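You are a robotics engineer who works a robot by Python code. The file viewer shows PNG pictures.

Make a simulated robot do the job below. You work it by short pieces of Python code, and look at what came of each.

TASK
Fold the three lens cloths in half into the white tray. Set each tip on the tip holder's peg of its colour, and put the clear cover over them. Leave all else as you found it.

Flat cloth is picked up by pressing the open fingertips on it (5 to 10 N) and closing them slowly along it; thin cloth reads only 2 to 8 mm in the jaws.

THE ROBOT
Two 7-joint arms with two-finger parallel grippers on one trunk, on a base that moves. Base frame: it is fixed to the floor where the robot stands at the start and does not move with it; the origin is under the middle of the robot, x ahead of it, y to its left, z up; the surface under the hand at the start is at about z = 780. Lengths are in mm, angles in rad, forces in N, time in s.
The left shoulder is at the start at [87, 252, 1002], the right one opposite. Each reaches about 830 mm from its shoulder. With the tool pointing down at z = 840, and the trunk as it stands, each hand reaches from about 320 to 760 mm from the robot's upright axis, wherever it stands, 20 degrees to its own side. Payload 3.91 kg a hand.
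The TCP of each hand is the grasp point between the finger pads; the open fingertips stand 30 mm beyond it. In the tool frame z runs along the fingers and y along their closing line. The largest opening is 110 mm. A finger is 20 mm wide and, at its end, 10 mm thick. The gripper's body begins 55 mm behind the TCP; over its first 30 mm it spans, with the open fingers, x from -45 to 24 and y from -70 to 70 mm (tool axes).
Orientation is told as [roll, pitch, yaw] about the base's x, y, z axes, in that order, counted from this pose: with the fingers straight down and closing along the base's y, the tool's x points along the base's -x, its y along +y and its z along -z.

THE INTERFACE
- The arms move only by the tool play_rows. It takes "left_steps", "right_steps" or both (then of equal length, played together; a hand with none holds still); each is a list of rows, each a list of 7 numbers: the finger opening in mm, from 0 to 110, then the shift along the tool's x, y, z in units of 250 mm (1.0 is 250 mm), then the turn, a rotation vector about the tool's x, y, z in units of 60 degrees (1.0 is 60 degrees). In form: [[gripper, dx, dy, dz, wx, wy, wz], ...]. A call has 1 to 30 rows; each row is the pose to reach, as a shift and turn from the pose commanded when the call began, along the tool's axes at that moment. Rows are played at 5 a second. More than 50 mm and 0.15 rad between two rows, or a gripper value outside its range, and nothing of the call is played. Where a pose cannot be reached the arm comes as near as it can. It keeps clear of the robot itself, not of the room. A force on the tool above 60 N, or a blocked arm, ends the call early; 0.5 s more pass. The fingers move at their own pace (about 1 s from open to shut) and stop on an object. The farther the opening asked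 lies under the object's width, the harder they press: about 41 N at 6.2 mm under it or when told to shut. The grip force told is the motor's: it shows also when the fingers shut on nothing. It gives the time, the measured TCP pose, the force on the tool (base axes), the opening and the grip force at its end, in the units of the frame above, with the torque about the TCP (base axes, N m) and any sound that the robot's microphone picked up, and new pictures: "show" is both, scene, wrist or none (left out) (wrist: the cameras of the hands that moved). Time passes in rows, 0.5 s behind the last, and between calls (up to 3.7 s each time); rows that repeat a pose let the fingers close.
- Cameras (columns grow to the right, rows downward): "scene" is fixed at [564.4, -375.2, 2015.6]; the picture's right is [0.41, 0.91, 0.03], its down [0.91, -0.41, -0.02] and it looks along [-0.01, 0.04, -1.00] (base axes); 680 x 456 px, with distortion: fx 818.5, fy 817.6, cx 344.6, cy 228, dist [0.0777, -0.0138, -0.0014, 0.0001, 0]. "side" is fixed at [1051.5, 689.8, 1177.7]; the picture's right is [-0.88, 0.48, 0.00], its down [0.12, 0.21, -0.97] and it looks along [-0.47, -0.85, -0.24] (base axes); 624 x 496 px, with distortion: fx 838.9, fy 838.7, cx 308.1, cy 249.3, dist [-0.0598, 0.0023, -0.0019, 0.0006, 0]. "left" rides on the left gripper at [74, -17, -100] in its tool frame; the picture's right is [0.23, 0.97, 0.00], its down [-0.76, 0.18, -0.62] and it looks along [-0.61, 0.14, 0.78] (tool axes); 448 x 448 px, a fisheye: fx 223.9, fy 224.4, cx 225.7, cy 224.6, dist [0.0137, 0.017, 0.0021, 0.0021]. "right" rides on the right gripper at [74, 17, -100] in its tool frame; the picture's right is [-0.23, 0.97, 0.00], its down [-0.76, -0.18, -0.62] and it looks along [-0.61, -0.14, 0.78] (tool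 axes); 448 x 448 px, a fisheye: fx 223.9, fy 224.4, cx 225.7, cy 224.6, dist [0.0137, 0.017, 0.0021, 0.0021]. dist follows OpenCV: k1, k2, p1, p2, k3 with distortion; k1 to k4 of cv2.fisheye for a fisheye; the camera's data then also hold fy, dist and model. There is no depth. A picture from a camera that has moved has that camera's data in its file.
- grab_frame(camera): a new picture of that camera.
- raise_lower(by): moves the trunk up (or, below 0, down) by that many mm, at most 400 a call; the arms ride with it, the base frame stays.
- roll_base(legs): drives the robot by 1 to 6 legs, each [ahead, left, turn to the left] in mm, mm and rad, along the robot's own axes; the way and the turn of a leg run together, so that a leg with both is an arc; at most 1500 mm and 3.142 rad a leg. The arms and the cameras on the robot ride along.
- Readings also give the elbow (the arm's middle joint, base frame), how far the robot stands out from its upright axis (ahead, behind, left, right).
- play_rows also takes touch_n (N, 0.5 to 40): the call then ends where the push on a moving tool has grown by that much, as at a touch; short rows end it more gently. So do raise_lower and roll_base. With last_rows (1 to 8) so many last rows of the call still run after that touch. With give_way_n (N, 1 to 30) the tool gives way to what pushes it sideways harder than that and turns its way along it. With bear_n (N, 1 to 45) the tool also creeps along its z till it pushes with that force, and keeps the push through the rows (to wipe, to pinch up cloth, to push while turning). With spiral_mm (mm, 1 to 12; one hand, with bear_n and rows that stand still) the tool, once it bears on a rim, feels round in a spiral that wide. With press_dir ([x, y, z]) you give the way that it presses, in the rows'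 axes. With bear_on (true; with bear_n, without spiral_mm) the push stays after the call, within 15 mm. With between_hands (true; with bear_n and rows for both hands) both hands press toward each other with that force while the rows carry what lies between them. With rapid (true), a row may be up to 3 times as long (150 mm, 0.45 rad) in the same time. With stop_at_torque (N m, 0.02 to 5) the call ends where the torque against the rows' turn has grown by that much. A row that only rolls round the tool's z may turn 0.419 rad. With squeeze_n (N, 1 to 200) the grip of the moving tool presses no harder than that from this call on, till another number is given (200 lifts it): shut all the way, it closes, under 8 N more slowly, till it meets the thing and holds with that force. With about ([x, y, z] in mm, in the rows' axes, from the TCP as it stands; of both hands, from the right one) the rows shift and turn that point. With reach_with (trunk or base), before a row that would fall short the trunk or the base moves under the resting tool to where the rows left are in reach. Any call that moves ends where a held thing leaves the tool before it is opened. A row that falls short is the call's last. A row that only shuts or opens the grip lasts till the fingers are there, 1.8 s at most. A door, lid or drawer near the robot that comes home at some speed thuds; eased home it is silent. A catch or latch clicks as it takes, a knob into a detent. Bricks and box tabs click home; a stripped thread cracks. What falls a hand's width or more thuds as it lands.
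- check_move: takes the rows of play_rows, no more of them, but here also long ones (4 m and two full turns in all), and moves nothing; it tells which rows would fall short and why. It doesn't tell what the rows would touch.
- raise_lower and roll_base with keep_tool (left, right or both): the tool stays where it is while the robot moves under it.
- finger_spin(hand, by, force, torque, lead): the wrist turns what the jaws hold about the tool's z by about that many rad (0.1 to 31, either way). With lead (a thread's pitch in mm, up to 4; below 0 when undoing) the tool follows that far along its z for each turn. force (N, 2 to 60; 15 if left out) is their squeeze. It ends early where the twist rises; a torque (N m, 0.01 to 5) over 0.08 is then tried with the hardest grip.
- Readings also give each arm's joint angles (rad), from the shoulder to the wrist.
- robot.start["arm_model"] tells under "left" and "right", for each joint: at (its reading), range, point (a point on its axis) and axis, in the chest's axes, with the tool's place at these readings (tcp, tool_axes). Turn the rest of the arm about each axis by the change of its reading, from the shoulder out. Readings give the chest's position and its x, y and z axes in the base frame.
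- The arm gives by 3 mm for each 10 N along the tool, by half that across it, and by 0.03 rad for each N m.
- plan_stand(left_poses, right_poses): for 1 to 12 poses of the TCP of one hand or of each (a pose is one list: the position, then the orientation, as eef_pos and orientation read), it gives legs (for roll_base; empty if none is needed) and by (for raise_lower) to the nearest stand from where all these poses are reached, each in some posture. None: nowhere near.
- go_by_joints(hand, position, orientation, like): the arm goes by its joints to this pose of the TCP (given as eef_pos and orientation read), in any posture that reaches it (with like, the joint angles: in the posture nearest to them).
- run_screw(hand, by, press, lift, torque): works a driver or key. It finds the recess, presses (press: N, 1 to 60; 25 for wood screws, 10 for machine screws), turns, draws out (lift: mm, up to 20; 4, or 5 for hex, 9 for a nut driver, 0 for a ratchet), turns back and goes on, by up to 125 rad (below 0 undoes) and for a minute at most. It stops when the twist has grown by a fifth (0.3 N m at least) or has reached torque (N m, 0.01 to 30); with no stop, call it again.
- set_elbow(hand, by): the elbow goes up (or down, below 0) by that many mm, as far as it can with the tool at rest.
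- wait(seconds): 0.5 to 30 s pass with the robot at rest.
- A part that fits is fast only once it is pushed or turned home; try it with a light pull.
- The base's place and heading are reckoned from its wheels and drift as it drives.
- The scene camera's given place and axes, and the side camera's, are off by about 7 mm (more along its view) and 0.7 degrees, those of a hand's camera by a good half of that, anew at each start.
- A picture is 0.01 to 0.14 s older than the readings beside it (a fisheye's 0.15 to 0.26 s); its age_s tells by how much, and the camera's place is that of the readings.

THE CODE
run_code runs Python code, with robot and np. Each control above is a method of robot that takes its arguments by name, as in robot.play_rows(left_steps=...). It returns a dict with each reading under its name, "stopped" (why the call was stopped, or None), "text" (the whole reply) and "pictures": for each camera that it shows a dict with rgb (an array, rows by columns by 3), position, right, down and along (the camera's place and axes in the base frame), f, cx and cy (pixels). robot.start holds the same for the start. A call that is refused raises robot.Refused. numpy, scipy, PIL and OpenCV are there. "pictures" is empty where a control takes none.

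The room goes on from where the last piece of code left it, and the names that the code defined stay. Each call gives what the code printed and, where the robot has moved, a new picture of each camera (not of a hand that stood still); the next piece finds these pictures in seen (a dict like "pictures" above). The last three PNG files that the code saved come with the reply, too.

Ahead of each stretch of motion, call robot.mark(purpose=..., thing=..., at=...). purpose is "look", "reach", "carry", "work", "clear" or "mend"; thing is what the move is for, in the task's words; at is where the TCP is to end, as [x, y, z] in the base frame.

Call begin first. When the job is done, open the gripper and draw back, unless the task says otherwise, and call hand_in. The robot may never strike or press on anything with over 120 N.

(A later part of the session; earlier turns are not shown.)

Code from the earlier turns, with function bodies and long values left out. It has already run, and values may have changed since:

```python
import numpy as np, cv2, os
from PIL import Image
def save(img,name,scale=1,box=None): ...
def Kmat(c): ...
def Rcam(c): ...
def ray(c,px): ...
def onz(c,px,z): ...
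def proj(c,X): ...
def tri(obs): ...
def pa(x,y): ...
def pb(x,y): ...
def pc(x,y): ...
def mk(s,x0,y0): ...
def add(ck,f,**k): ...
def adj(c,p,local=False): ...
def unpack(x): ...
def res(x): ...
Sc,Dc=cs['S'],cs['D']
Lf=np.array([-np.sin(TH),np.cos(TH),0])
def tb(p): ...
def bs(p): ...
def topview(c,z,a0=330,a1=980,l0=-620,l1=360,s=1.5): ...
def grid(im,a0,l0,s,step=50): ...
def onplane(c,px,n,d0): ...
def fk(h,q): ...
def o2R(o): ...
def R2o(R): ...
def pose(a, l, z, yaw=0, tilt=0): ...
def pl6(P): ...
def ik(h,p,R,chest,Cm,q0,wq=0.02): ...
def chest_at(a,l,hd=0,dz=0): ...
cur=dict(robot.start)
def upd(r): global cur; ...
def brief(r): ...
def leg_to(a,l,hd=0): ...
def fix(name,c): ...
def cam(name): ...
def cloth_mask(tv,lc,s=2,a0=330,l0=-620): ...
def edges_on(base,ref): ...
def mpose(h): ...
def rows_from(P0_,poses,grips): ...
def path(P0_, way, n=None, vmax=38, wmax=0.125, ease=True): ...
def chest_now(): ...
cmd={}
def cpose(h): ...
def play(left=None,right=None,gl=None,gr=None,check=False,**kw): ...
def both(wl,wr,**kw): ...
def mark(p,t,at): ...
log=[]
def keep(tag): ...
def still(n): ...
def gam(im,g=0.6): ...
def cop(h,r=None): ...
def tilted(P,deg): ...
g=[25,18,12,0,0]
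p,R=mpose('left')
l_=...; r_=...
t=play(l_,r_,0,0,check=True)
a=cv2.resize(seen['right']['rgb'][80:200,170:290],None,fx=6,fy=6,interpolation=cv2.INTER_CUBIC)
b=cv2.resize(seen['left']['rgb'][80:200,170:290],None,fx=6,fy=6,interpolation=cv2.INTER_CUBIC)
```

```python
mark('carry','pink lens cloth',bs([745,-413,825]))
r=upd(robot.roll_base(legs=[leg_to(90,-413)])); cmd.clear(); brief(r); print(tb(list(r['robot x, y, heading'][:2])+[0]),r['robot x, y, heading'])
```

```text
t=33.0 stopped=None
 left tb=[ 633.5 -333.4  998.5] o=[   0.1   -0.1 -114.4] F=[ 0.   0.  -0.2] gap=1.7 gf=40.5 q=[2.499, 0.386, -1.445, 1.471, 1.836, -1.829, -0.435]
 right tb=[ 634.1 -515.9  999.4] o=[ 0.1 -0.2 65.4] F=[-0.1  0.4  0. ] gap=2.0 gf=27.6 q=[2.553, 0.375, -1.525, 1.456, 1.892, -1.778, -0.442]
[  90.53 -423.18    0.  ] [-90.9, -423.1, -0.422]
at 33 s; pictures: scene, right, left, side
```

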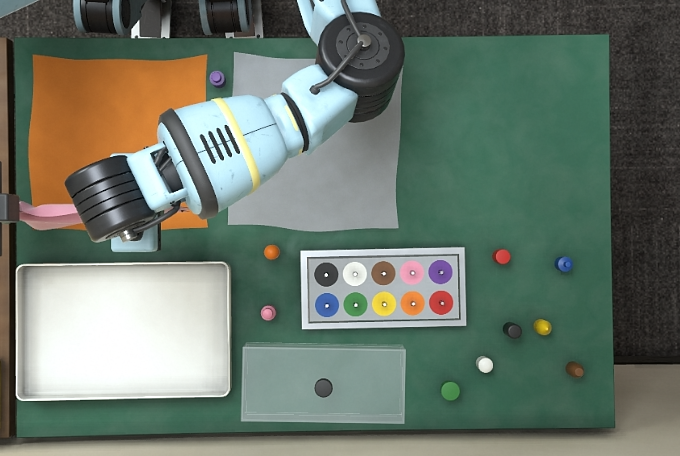

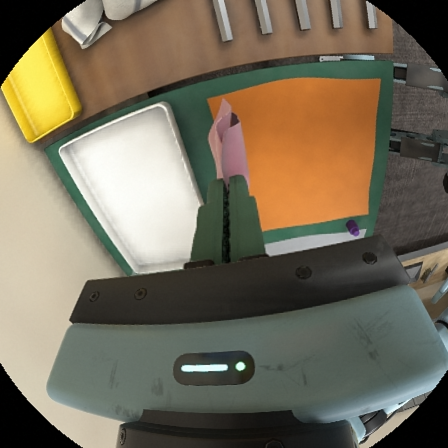

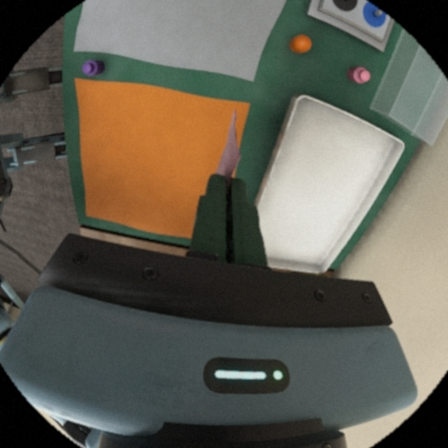

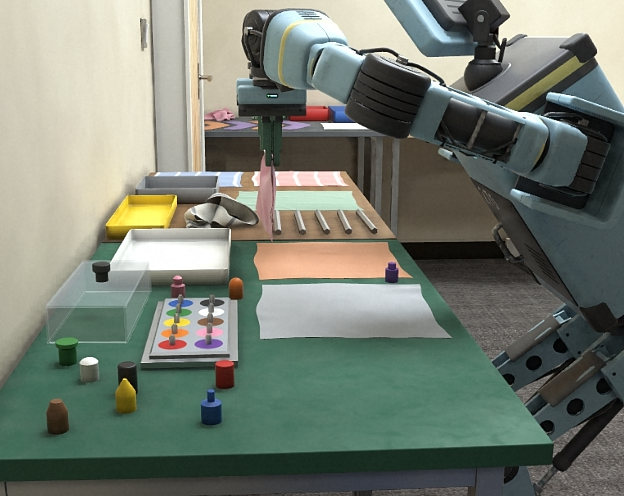

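```python
keep('before tray 1')
box=(360,950,-620,-180,1.5)
ims=[]
for z in (782,811):
    ref0=topview(fix('scene',log[0][1]['scene']),z,*box)
    ims.append(np.hstack([edges_on(grid(topview(cam(h),z,*box),360,-620,1.5),ref0) for h in('right','left')]))
Image.fromarray(ims[0]).save('a.png');Image.fromarray(ims[1][450:]).save('b.png')
```

```text
at 33 s; pictures: a.png, b.png
```

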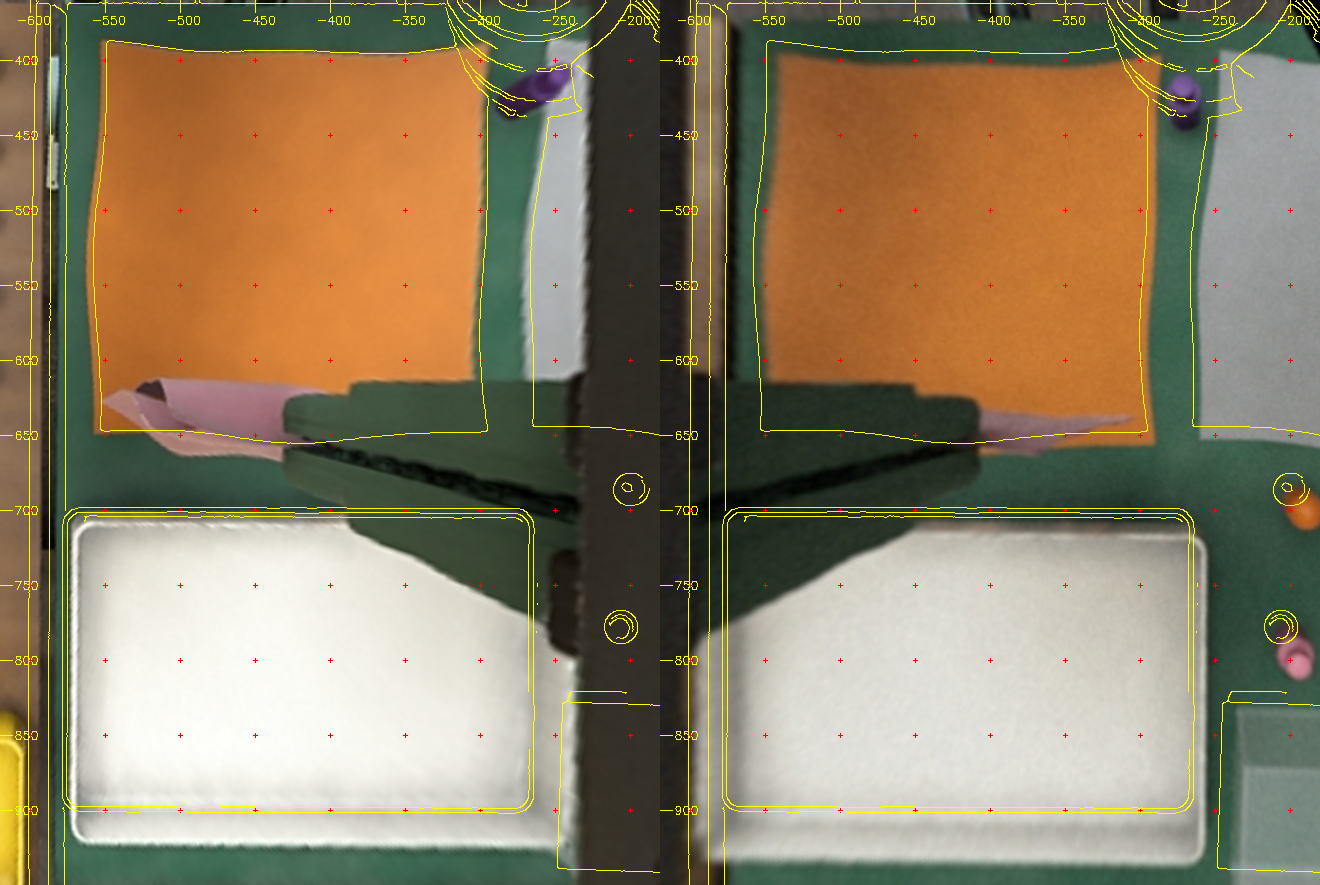

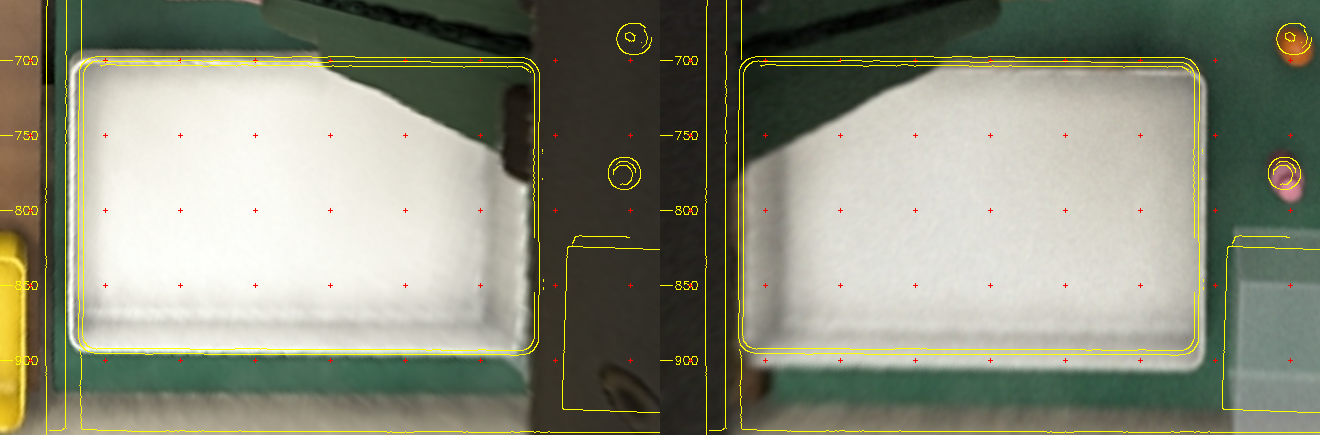

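```python
def tip(a,l,z,yaw,tilt):
    p,R=pose(a,l,z,yaw,tilt); return p-30*R[:,2],R
def pair(way,lL,lR,dL=5,dR=0):
    return [tip(a+dL,lL,z+1,-90,t) for a,z,t in way],[tip(a+dR,lR,z,90,t) for a,z,t in way]
way1=[(760,965,12),(840,945,25),(866,912,28)]
way2=[(835,882,30),(790,845,33),(758,814,35),(744,799,35)]
wl,wr=pair(way1+way2,-320,-503)
l_,r_=both(wl,wr,vmax=22); print(len(l_)); t=play(l_,r_,0,0,check=True)
ch,Cm=chest_now()
for P in wl:
    q,e1,e2=ik('left',*P,ch,Cm,np.array(cur['left_joint angles'])); print(q,round(e1,1),tb(Cm@fk('left',q)[2][3]+ch))
if 'every row' in t:
    wl,wr=pair(way1,-320,-503); l_,r_=both(wl,wr,vmax=26); r=play(l_,r_,0,0)
```

```text
21
every row is in reach
[ 2.5   0.24 -1.54  1.03  1.62 -1.67 -0.78] 0.0 [ 494.84 -123.36 1101.81]
[ 2.46  0.17 -1.61  0.86  1.49 -1.41 -0.87] 0.0 [ 502.22 -148.21 1086.88]
[ 2.4   0.14 -1.64  0.79  1.45 -1.3  -0.89] 0.0 [ 507.42 -158.75 1067.54]
[ 2.36  0.28 -1.65  1.13  1.33 -1.27 -0.68] 0.0 [ 503.83 -110.66 1054.9 ]
[ 2.31  0.41 -1.65  1.46  1.16 -1.27 -0.44] 0.0 [ 495.51  -68.98 1034.58]
[ 2.24  0.47 -1.66  1.65  1.03 -1.29 -0.3 ] 0.0 [ 489.7   -49.31 1014.92]
[ 2.22  0.49 -1.67  1.71  0.99 -1.3  -0.25] 0.0 [ 487.61  -43.68 1006.06]
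t=35.9 stopped=None
 left tb=[ 856.6 -320.   939.3] o=[  28.     0.2 -114.4] F=[-0.3 -0.1  0.2] gap=1.7 gf=41.3 q=[2.381, 0.14, -1.59, 0.787, 1.396, -1.319, -0.901]
 right tb=[ 851.7 -503.6  938.4] o=[-28.    0.   65.8] F=[-0.   0.1  0. ] gap=2.0 gf=27.5 q=[2.405, 0.068, -1.656, 0.749, 1.454, -1.299, -0.864]
at 36 s; pictures: scene, right, left, side
```

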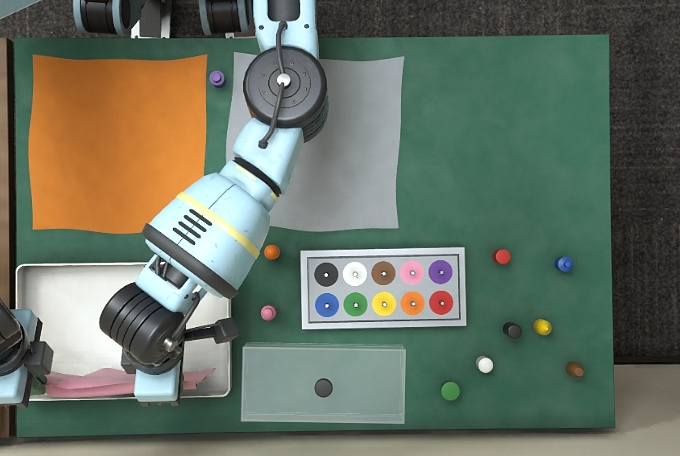

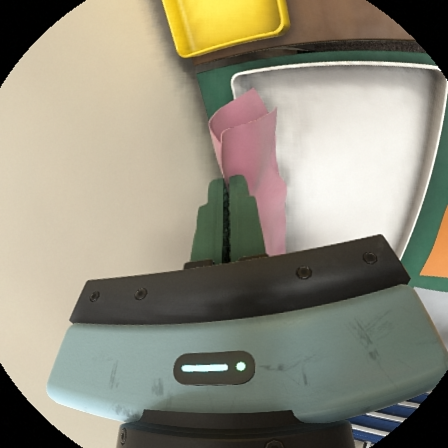

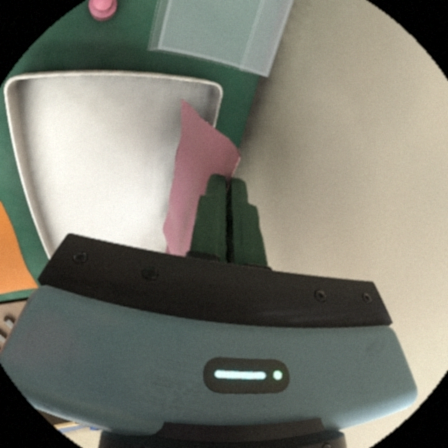

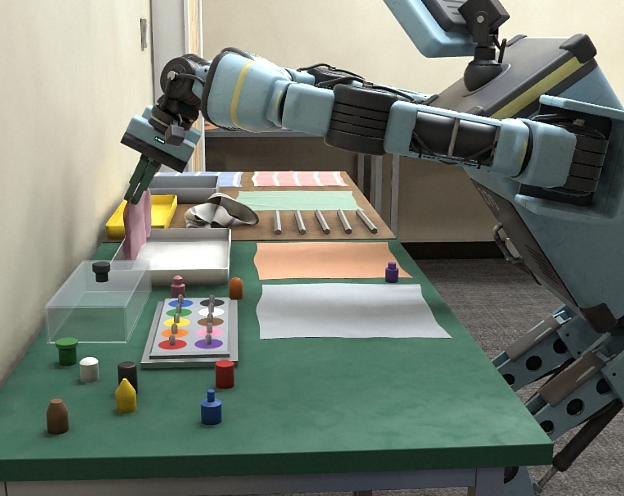

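```python
keep('far 1')
Image.fromarray(grid(topview(cam('scene'),790,760,950,-600,-230,3.5),760,-600,3.5)).save('a.png')
a=cv2.resize(seen['right']['rgb'][60:270,160:340],None,fx=4,fy=4,interpolation=cv2.INTER_CUBIC)
b=cv2.resize(seen['left']['rgb'][60:270,120:300],None,fx=4,fy=4,interpolation=cv2.INTER_CUBIC)
Image.fromarray(np.hstack([a,b])).save('b.png')
save(seen['side']['rgb'],'c.png',7,(90,160,250,290))
```

```text
at 36 s; pictures: a.png, b.png, c.png
```

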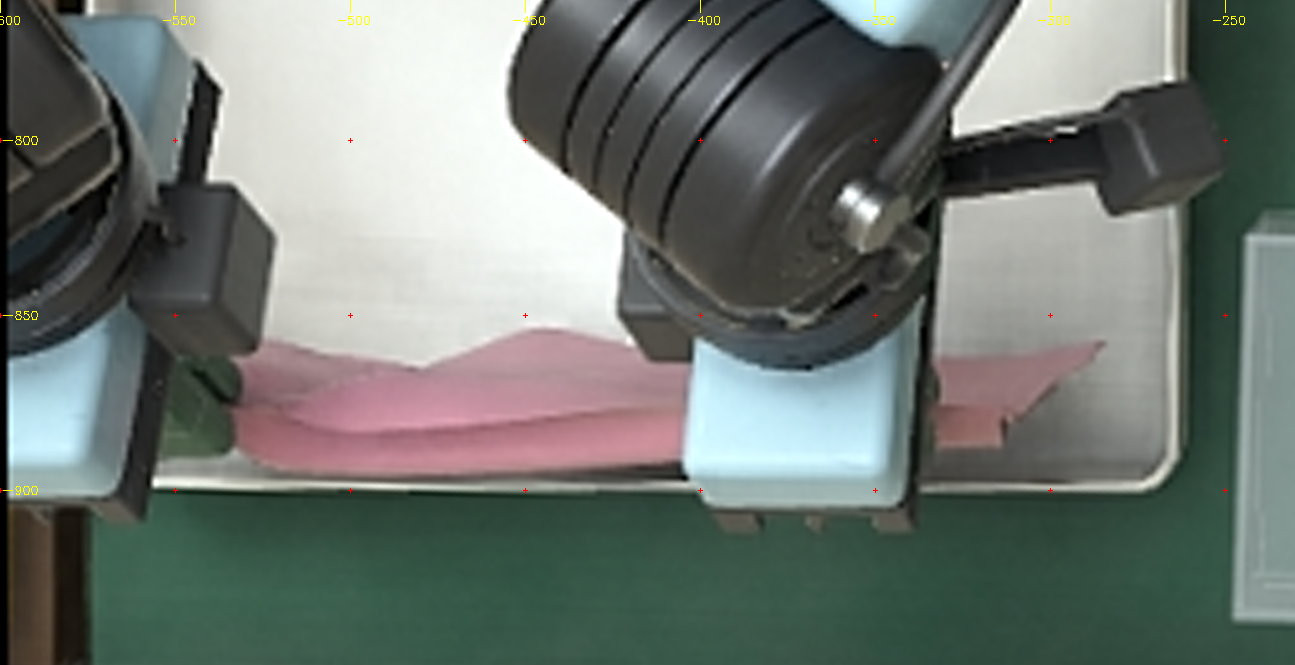

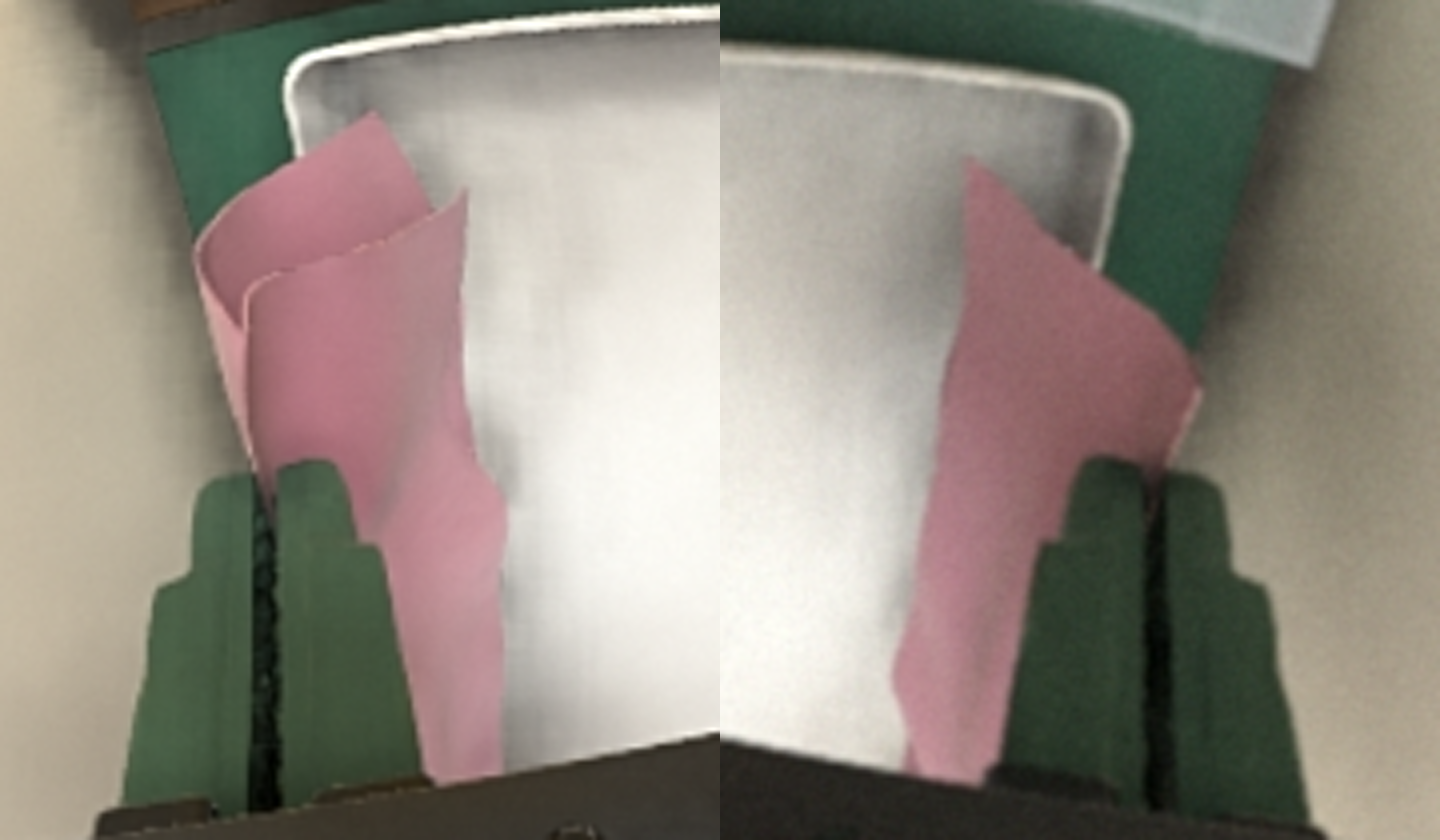

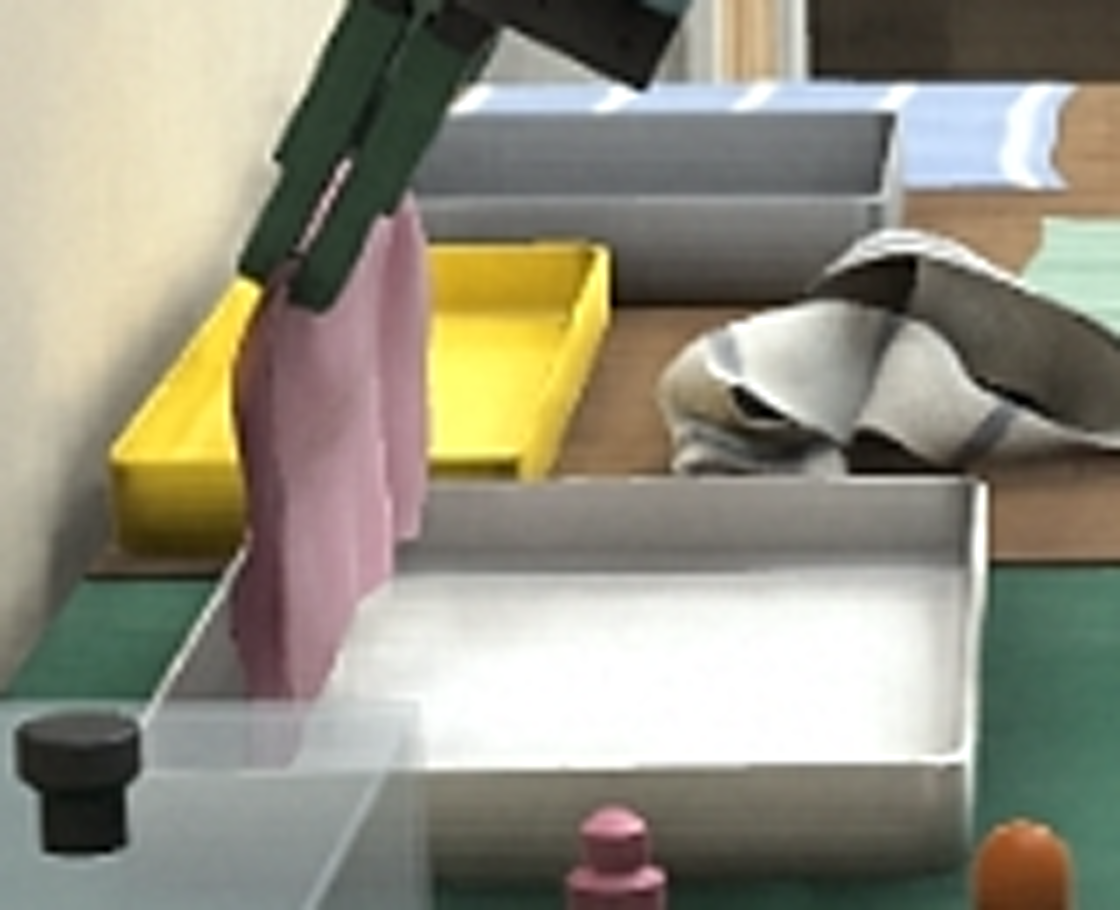

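```python
way2=[(861,899,29),(833,876,30),(790,843,33),(756,815,35),(738,800,35)]
wl,wr=pair(way2,-320,-503); l_,r_=both(wl,wr,vmax=14); print(len(l_)); r=play(l_,r_,0,0)
```

```text
14
t=40.4 stopped=None
 left tb=[ 725.7 -320.7  826.4] o=[  34.8   -0.3 -114. ] F=[-0.1 -0.3  0.2] gap=2.0 gf=40.8 q=[2.267, 0.496, -1.724, 1.73, 1.021, -1.269, -0.209]
 right tb=[ 720.7 -504.2  824.8] o=[-34.8   0.   65.7] F=[ 0.   0.4 -0.1] gap=2.0 gf=27.4 q=[2.351, 0.4, -1.834, 1.703, 1.072, -1.222, -0.122]
at 40 s; pictures: scene, right, left, side
```

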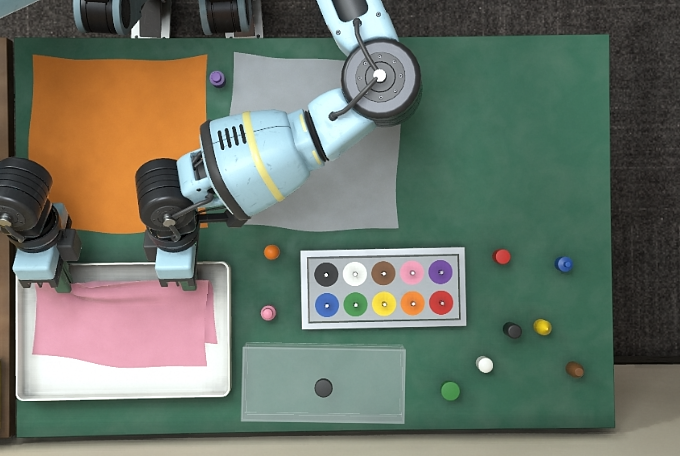

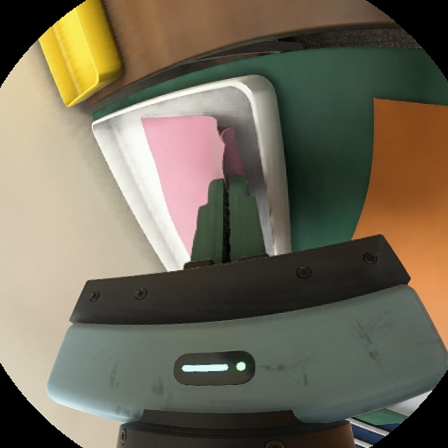

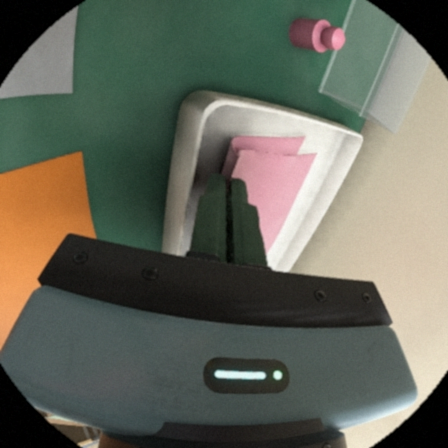

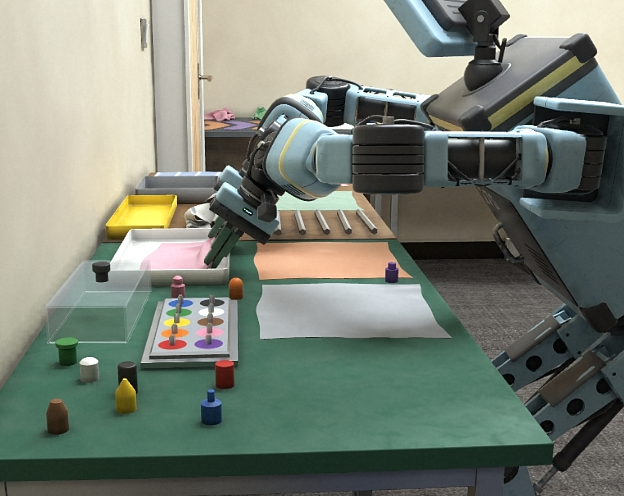

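```python
keep('laid 1')
def trayview(c=None,z=786):
    return grid(topview(c or cam('scene'),z,680,910,-590,-240,4),680,-590,4)
Image.fromarray(trayview()).save('a.png')
a=cv2.resize(seen['right']['rgb'][90:270,120:300],None,fx=4,fy=4,interpolation=cv2.INTER_CUBIC)
b=cv2.resize(seen['left']['rgb'][90:270,170:350],None,fx=4,fy=4,interpolation=cv2.INTER_CUBIC)
Image.fromarray(np.hstack([a,b])).save('b.png')
```

```text
at 40 s; pictures: a.png, b.png
```

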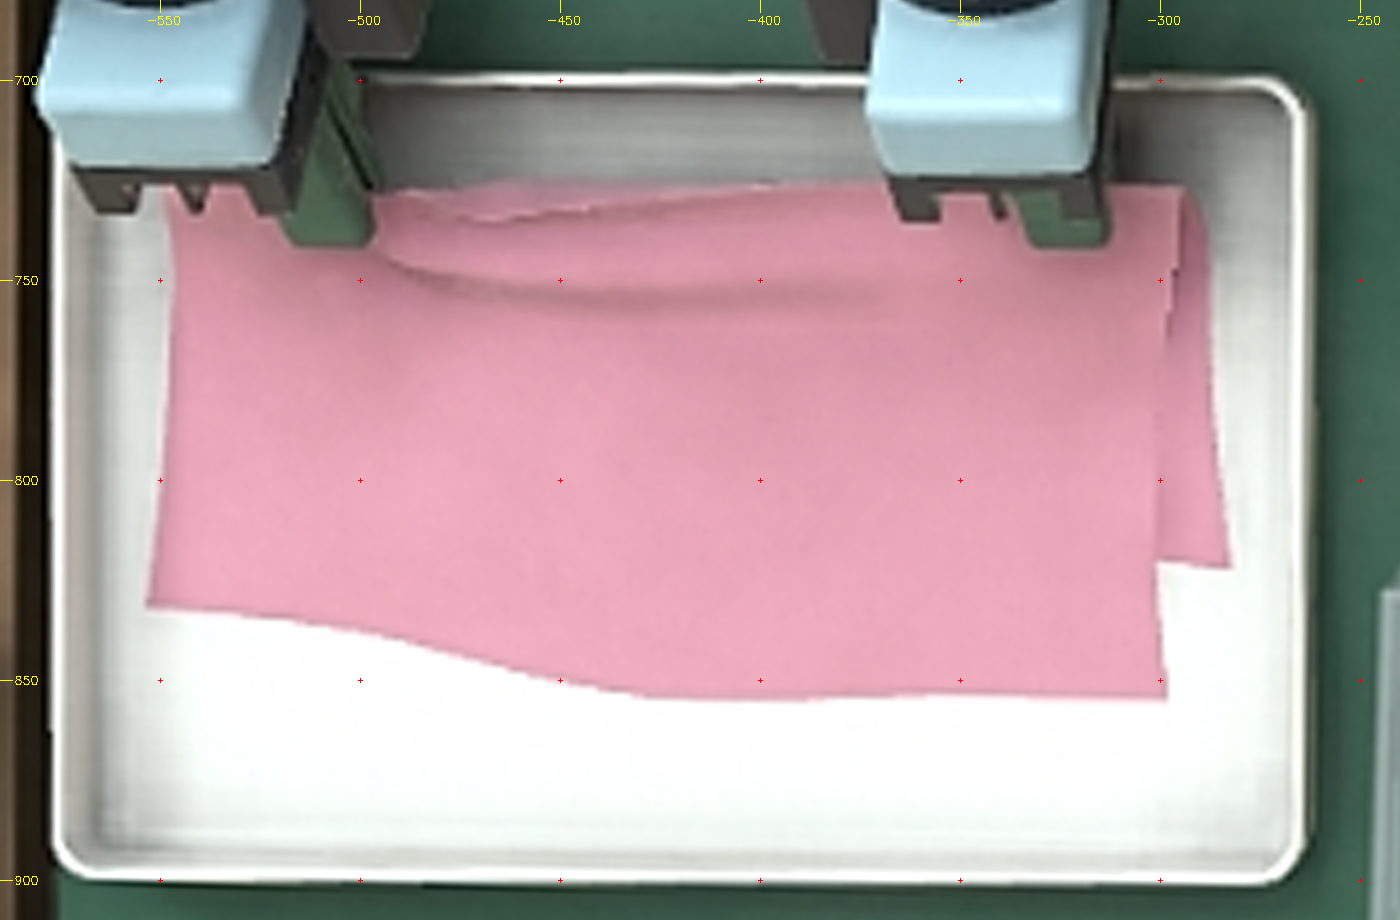

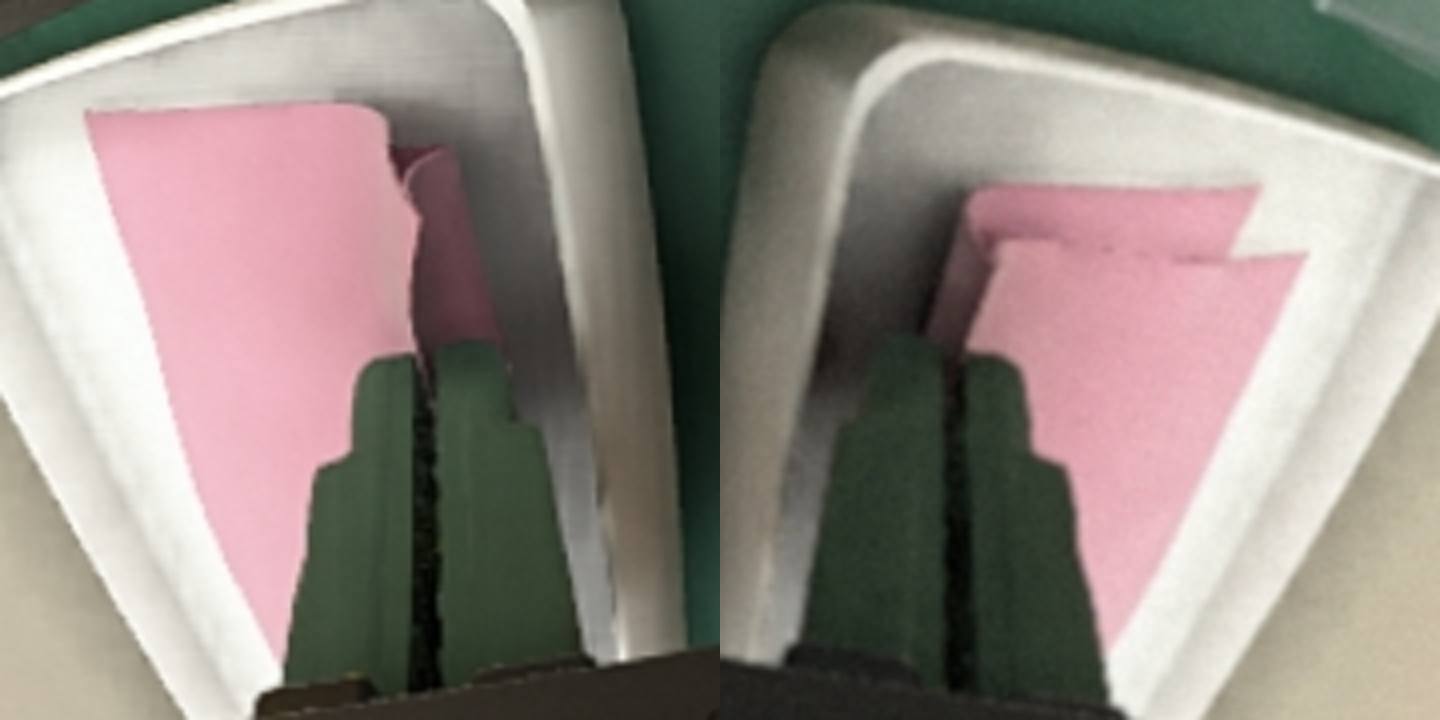

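```python
mark('mend','pink lens cloth',bs([760,-413,823]))
wl,wr=pair([(790,855,35),(850,912,35),(889,915,35)],-320,-503); l_,r_=both(wl,wr,vmax=20); print(len(l_))
t=play(l_,r_,0,0,check=True)
if 'every row' in t: r=play(l_,r_,0,0)
```

```text
12
every row is in reach
t=43.2 stopped=None
 left tb=[ 876.2 -320.9  940.7] o=[  35.    -0.1 -114. ] F=[-0.1 -0.2  0. ] gap=2.0 gf=41.2 q=[2.365, 0.148, -1.599, 0.81, 1.306, -1.21, -0.85]
 right tb=[ 871.  -503.8  939.3] o=[-35.1  -0.1  65.8] F=[ 0.2  0.2 -0.3] gap=2.0 gf=27.7 q=[2.395, 0.082, -1.679, 0.78, 1.368, -1.183, -0.81]
at 44 s; pictures: scene, right, left, side
```

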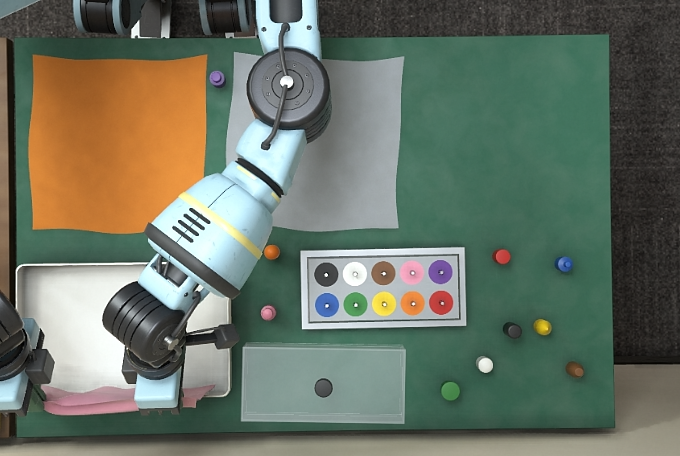

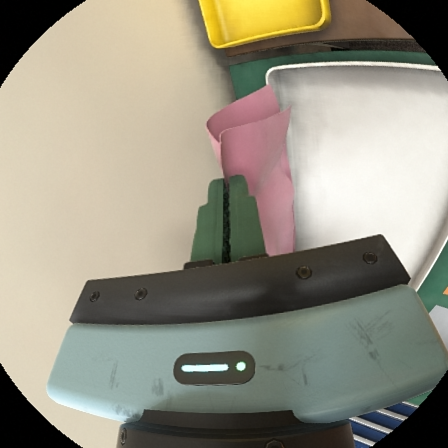

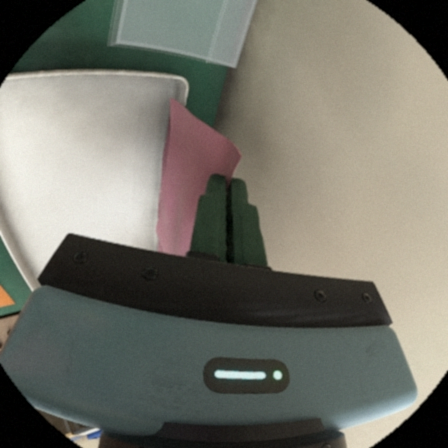

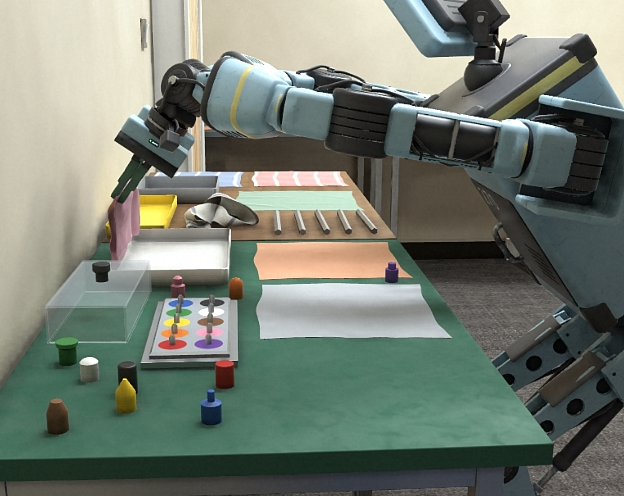

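```python
keep('far 1b')
Image.fromarray(grid(topview(cam('scene'),805,800,950,-600,-230,3.5),800,-600,3.5)).save('a.png')
a=cv2.resize(seen['right']['rgb'][60:270,160:340],None,fx=4,fy=4,interpolation=cv2.INTER_CUBIC)
b=cv2.resize(seen['left']['rgb'][60:270,120:300],None,fx=4,fy=4,interpolation=cv2.INTER_CUBIC)
Image.fromarray(np.hstack([a,b])).save('b.png')
save(seen['side']['rgb'],'c.png',8,(90,170,200,280))
def shifted(c,da,dl): c=dict(c); c['position']=c['position']-bs([da,dl,0]); return c
print(tb(tri([(shifted(cam('left'),7,6),(172.5,98.5)),(cam('scene'),(215,385.5))])[0]))
```

```text
[ 877.33 -279.88  828.46]
at 44 s; pictures: a.png, b.png, c.png
```

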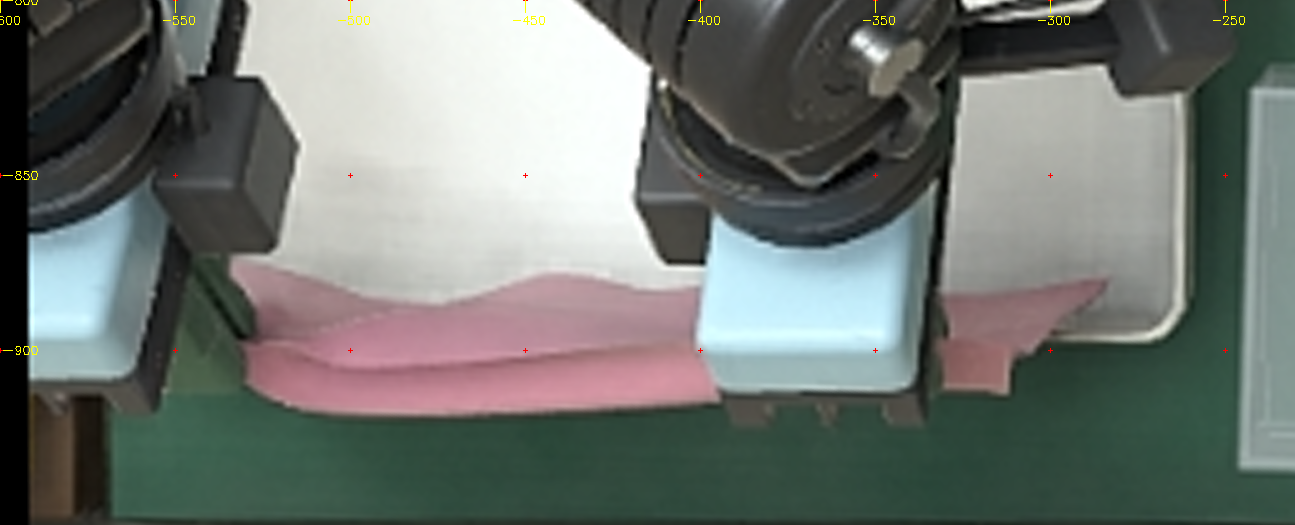

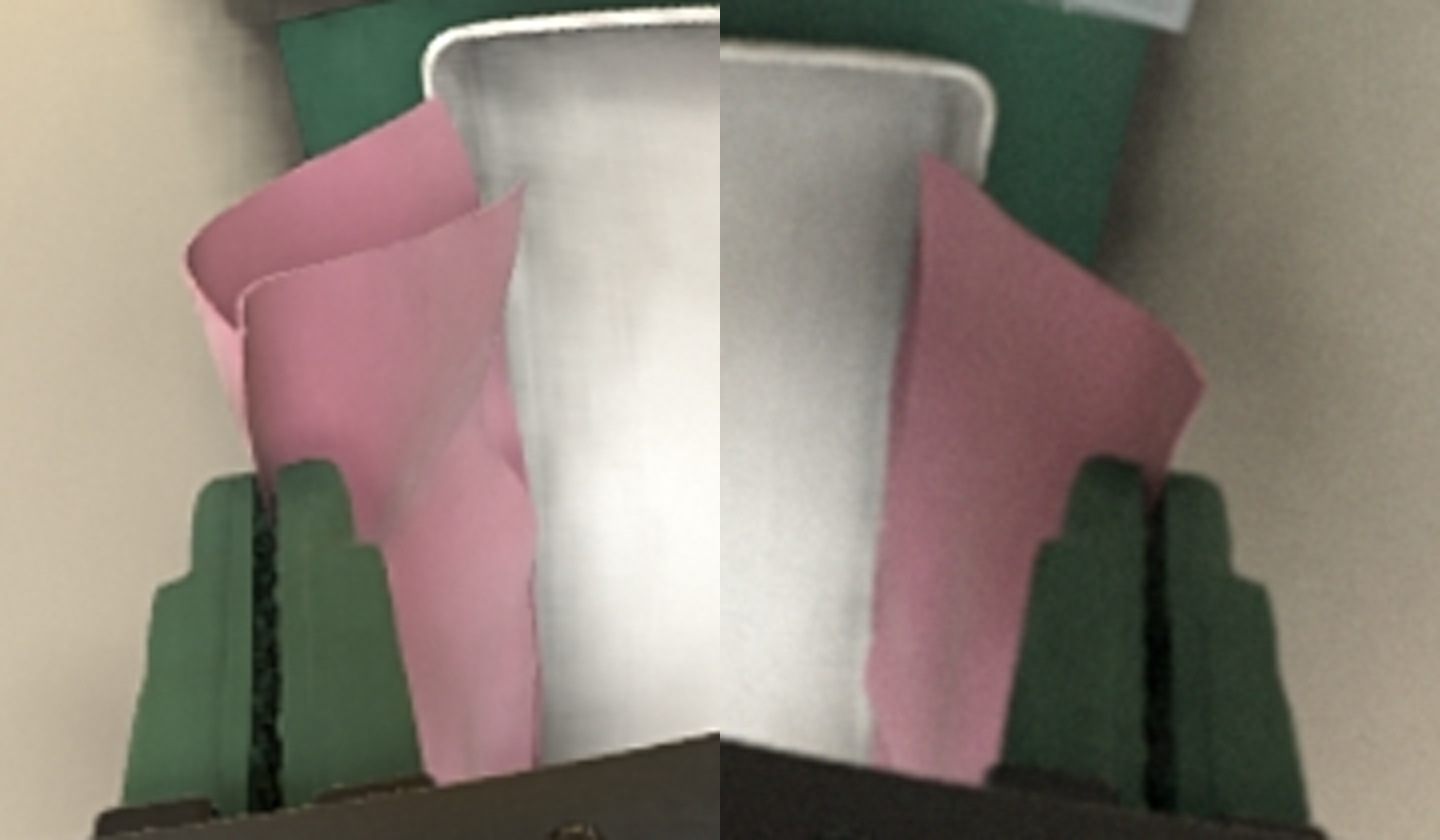

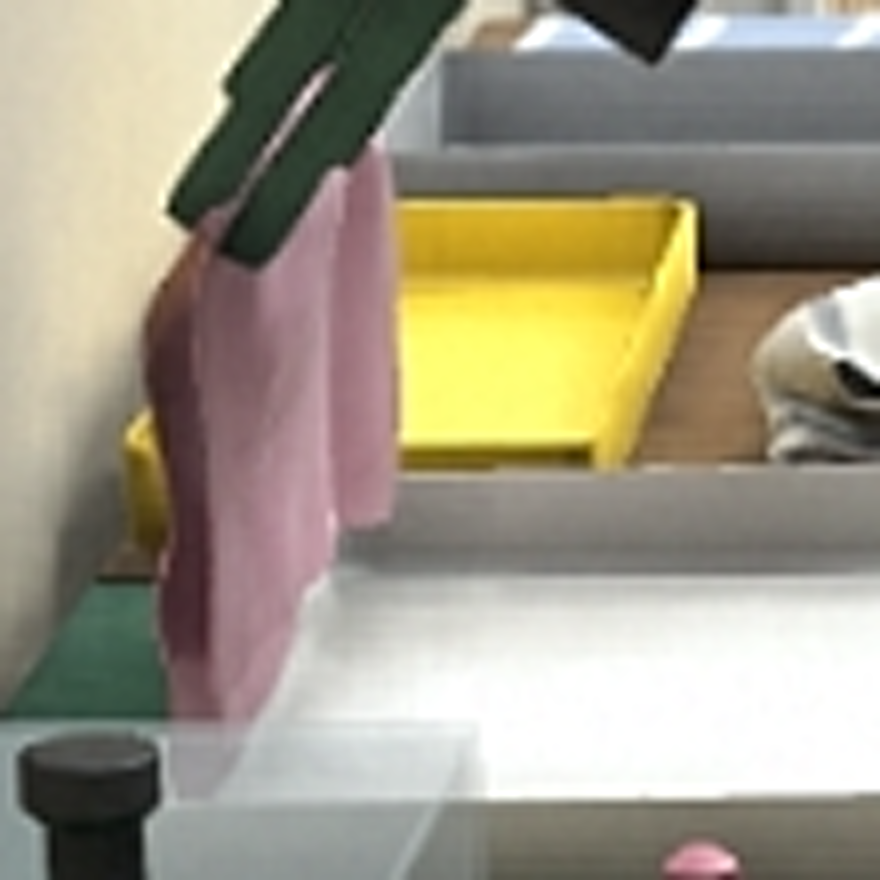

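```python
way=[(882,901,35),(872,882,35),(850,861,35),(810,828,35),(776,804,35),(763,798,35)]
wl,_=pair(way,-320,-503,dL=9); _,wr=pair(way,-320,-503)
l_,r_=both(wl,wr,vmax=13); print(len(l_)); r=play(l_,r_,0,0)
def grab(n): return fix(n,robot.grab_frame(camera=n)['pictures'][n])
Image.fromarray(trayview(grab('scene'))).save('a.png')
```

```text
15
t=48.2 stopped=None
 left tb=[ 754.4 -320.5  823.6] o=[  35.2   -0.2 -114.1] F=[-0.2 -0.2  0.2] gap=2.0 gf=41.3 q=[2.264, 0.456, -1.737, 1.607, 1.037, -1.213, -0.274]
 right tb=[ 745.1 -503.5  821.9] o=[-35.1   0.   65.7] F=[ 0.1  0.1 -0.1] gap=2.0 gf=26.9 q=[2.337, 0.368, -1.84, 1.599, 1.084, -1.178, -0.18]
at 48 s; pictures: scene, right, left, side, a.png
```

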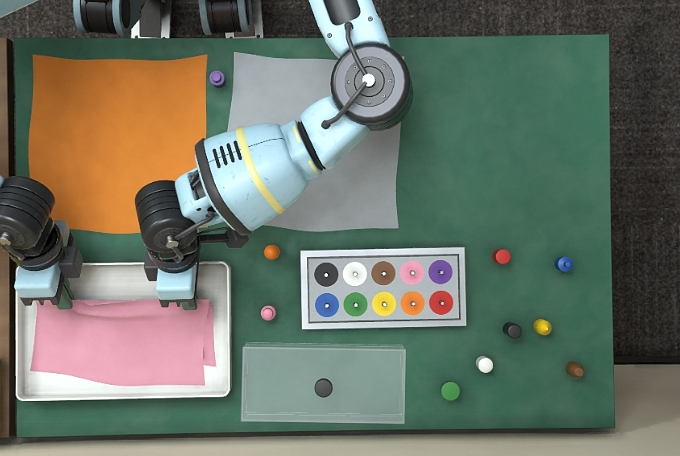

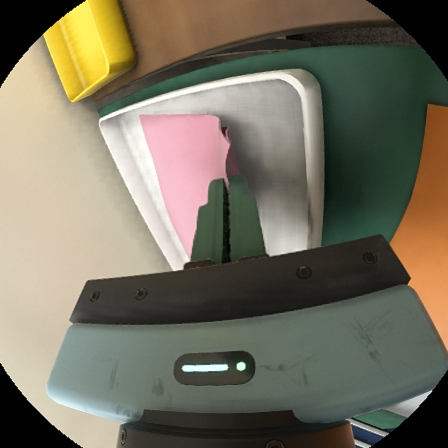

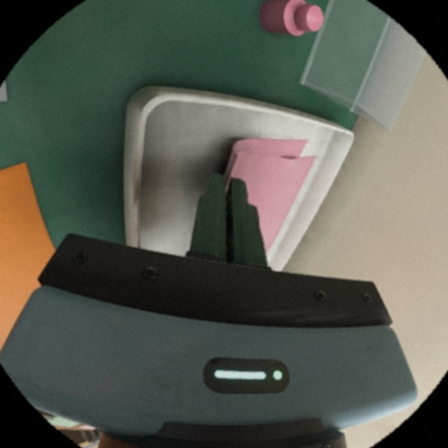

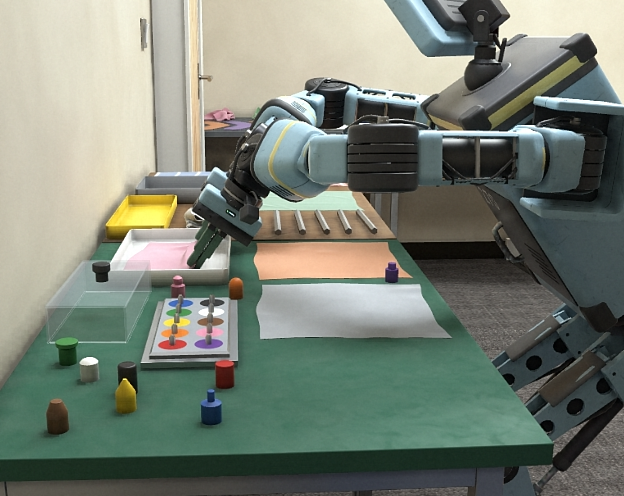

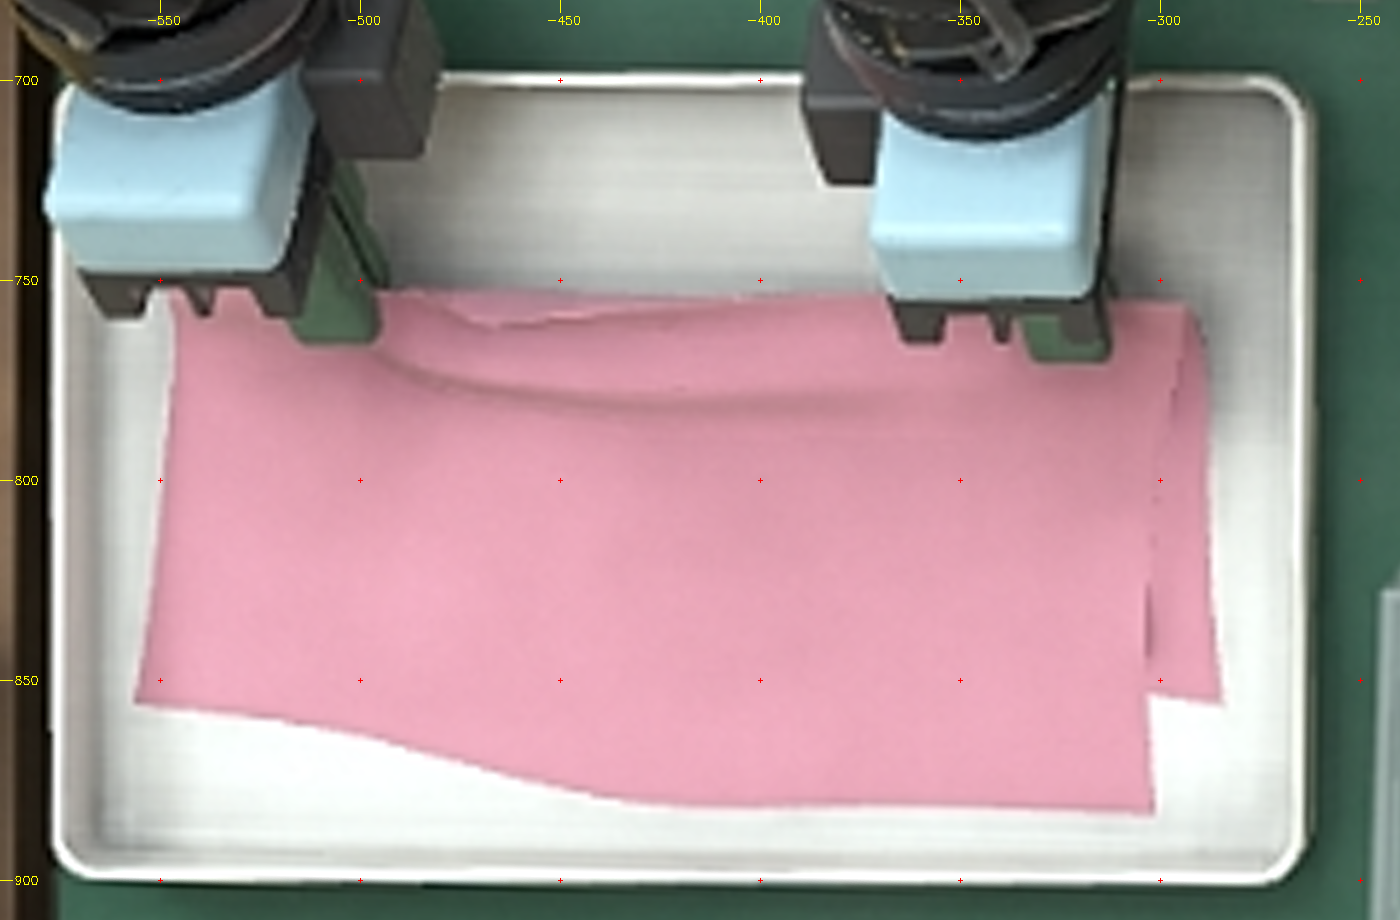

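```python
mark('clear','pink lens cloth',bs([735,-413,870]))
def along(P,d): return P[0]+d*P[1][:,2],P[1]
PL,PR=cpose('left'),cpose('right')
l_=[along(PL,-2),along(PL,-6)]+path(along(PL,-6),[along(PL,-32),tip(750,-320,845,-90,22)],n=5,ease=False)
r_=[along(PR,-2),along(PR,-6)]+path(along(PR,-6),[along(PR,-32),tip(742,-503,845,90,22)],n=5,ease=False)
g=[14,18]+[22]*5
r=play(l_,r_,g,g)
Image.fromarray(trayview(grab('scene'))).save('a.png')
```

```text
t=50.5 stopped=None
 left tb=[ 739.2 -320.4  872.8] o=[  22.2    0.1 -114. ] F=[-0.4 -0.2 -0.1] gap=21.8 gf=0.0 q=[2.335, 0.422, -1.635, 1.492, 1.356, -1.395, -0.469]
 right tb=[ 730.8 -503.4  872.7] o=[-22.   -0.1  65.7] F=[-0.   0.1 -0.2] gap=21.8 gf=0.0 q=[2.412, 0.346, -1.744, 1.48, 1.433, -1.328, -0.405]
at 51 s; pictures: scene, right, left, side, a.png
```

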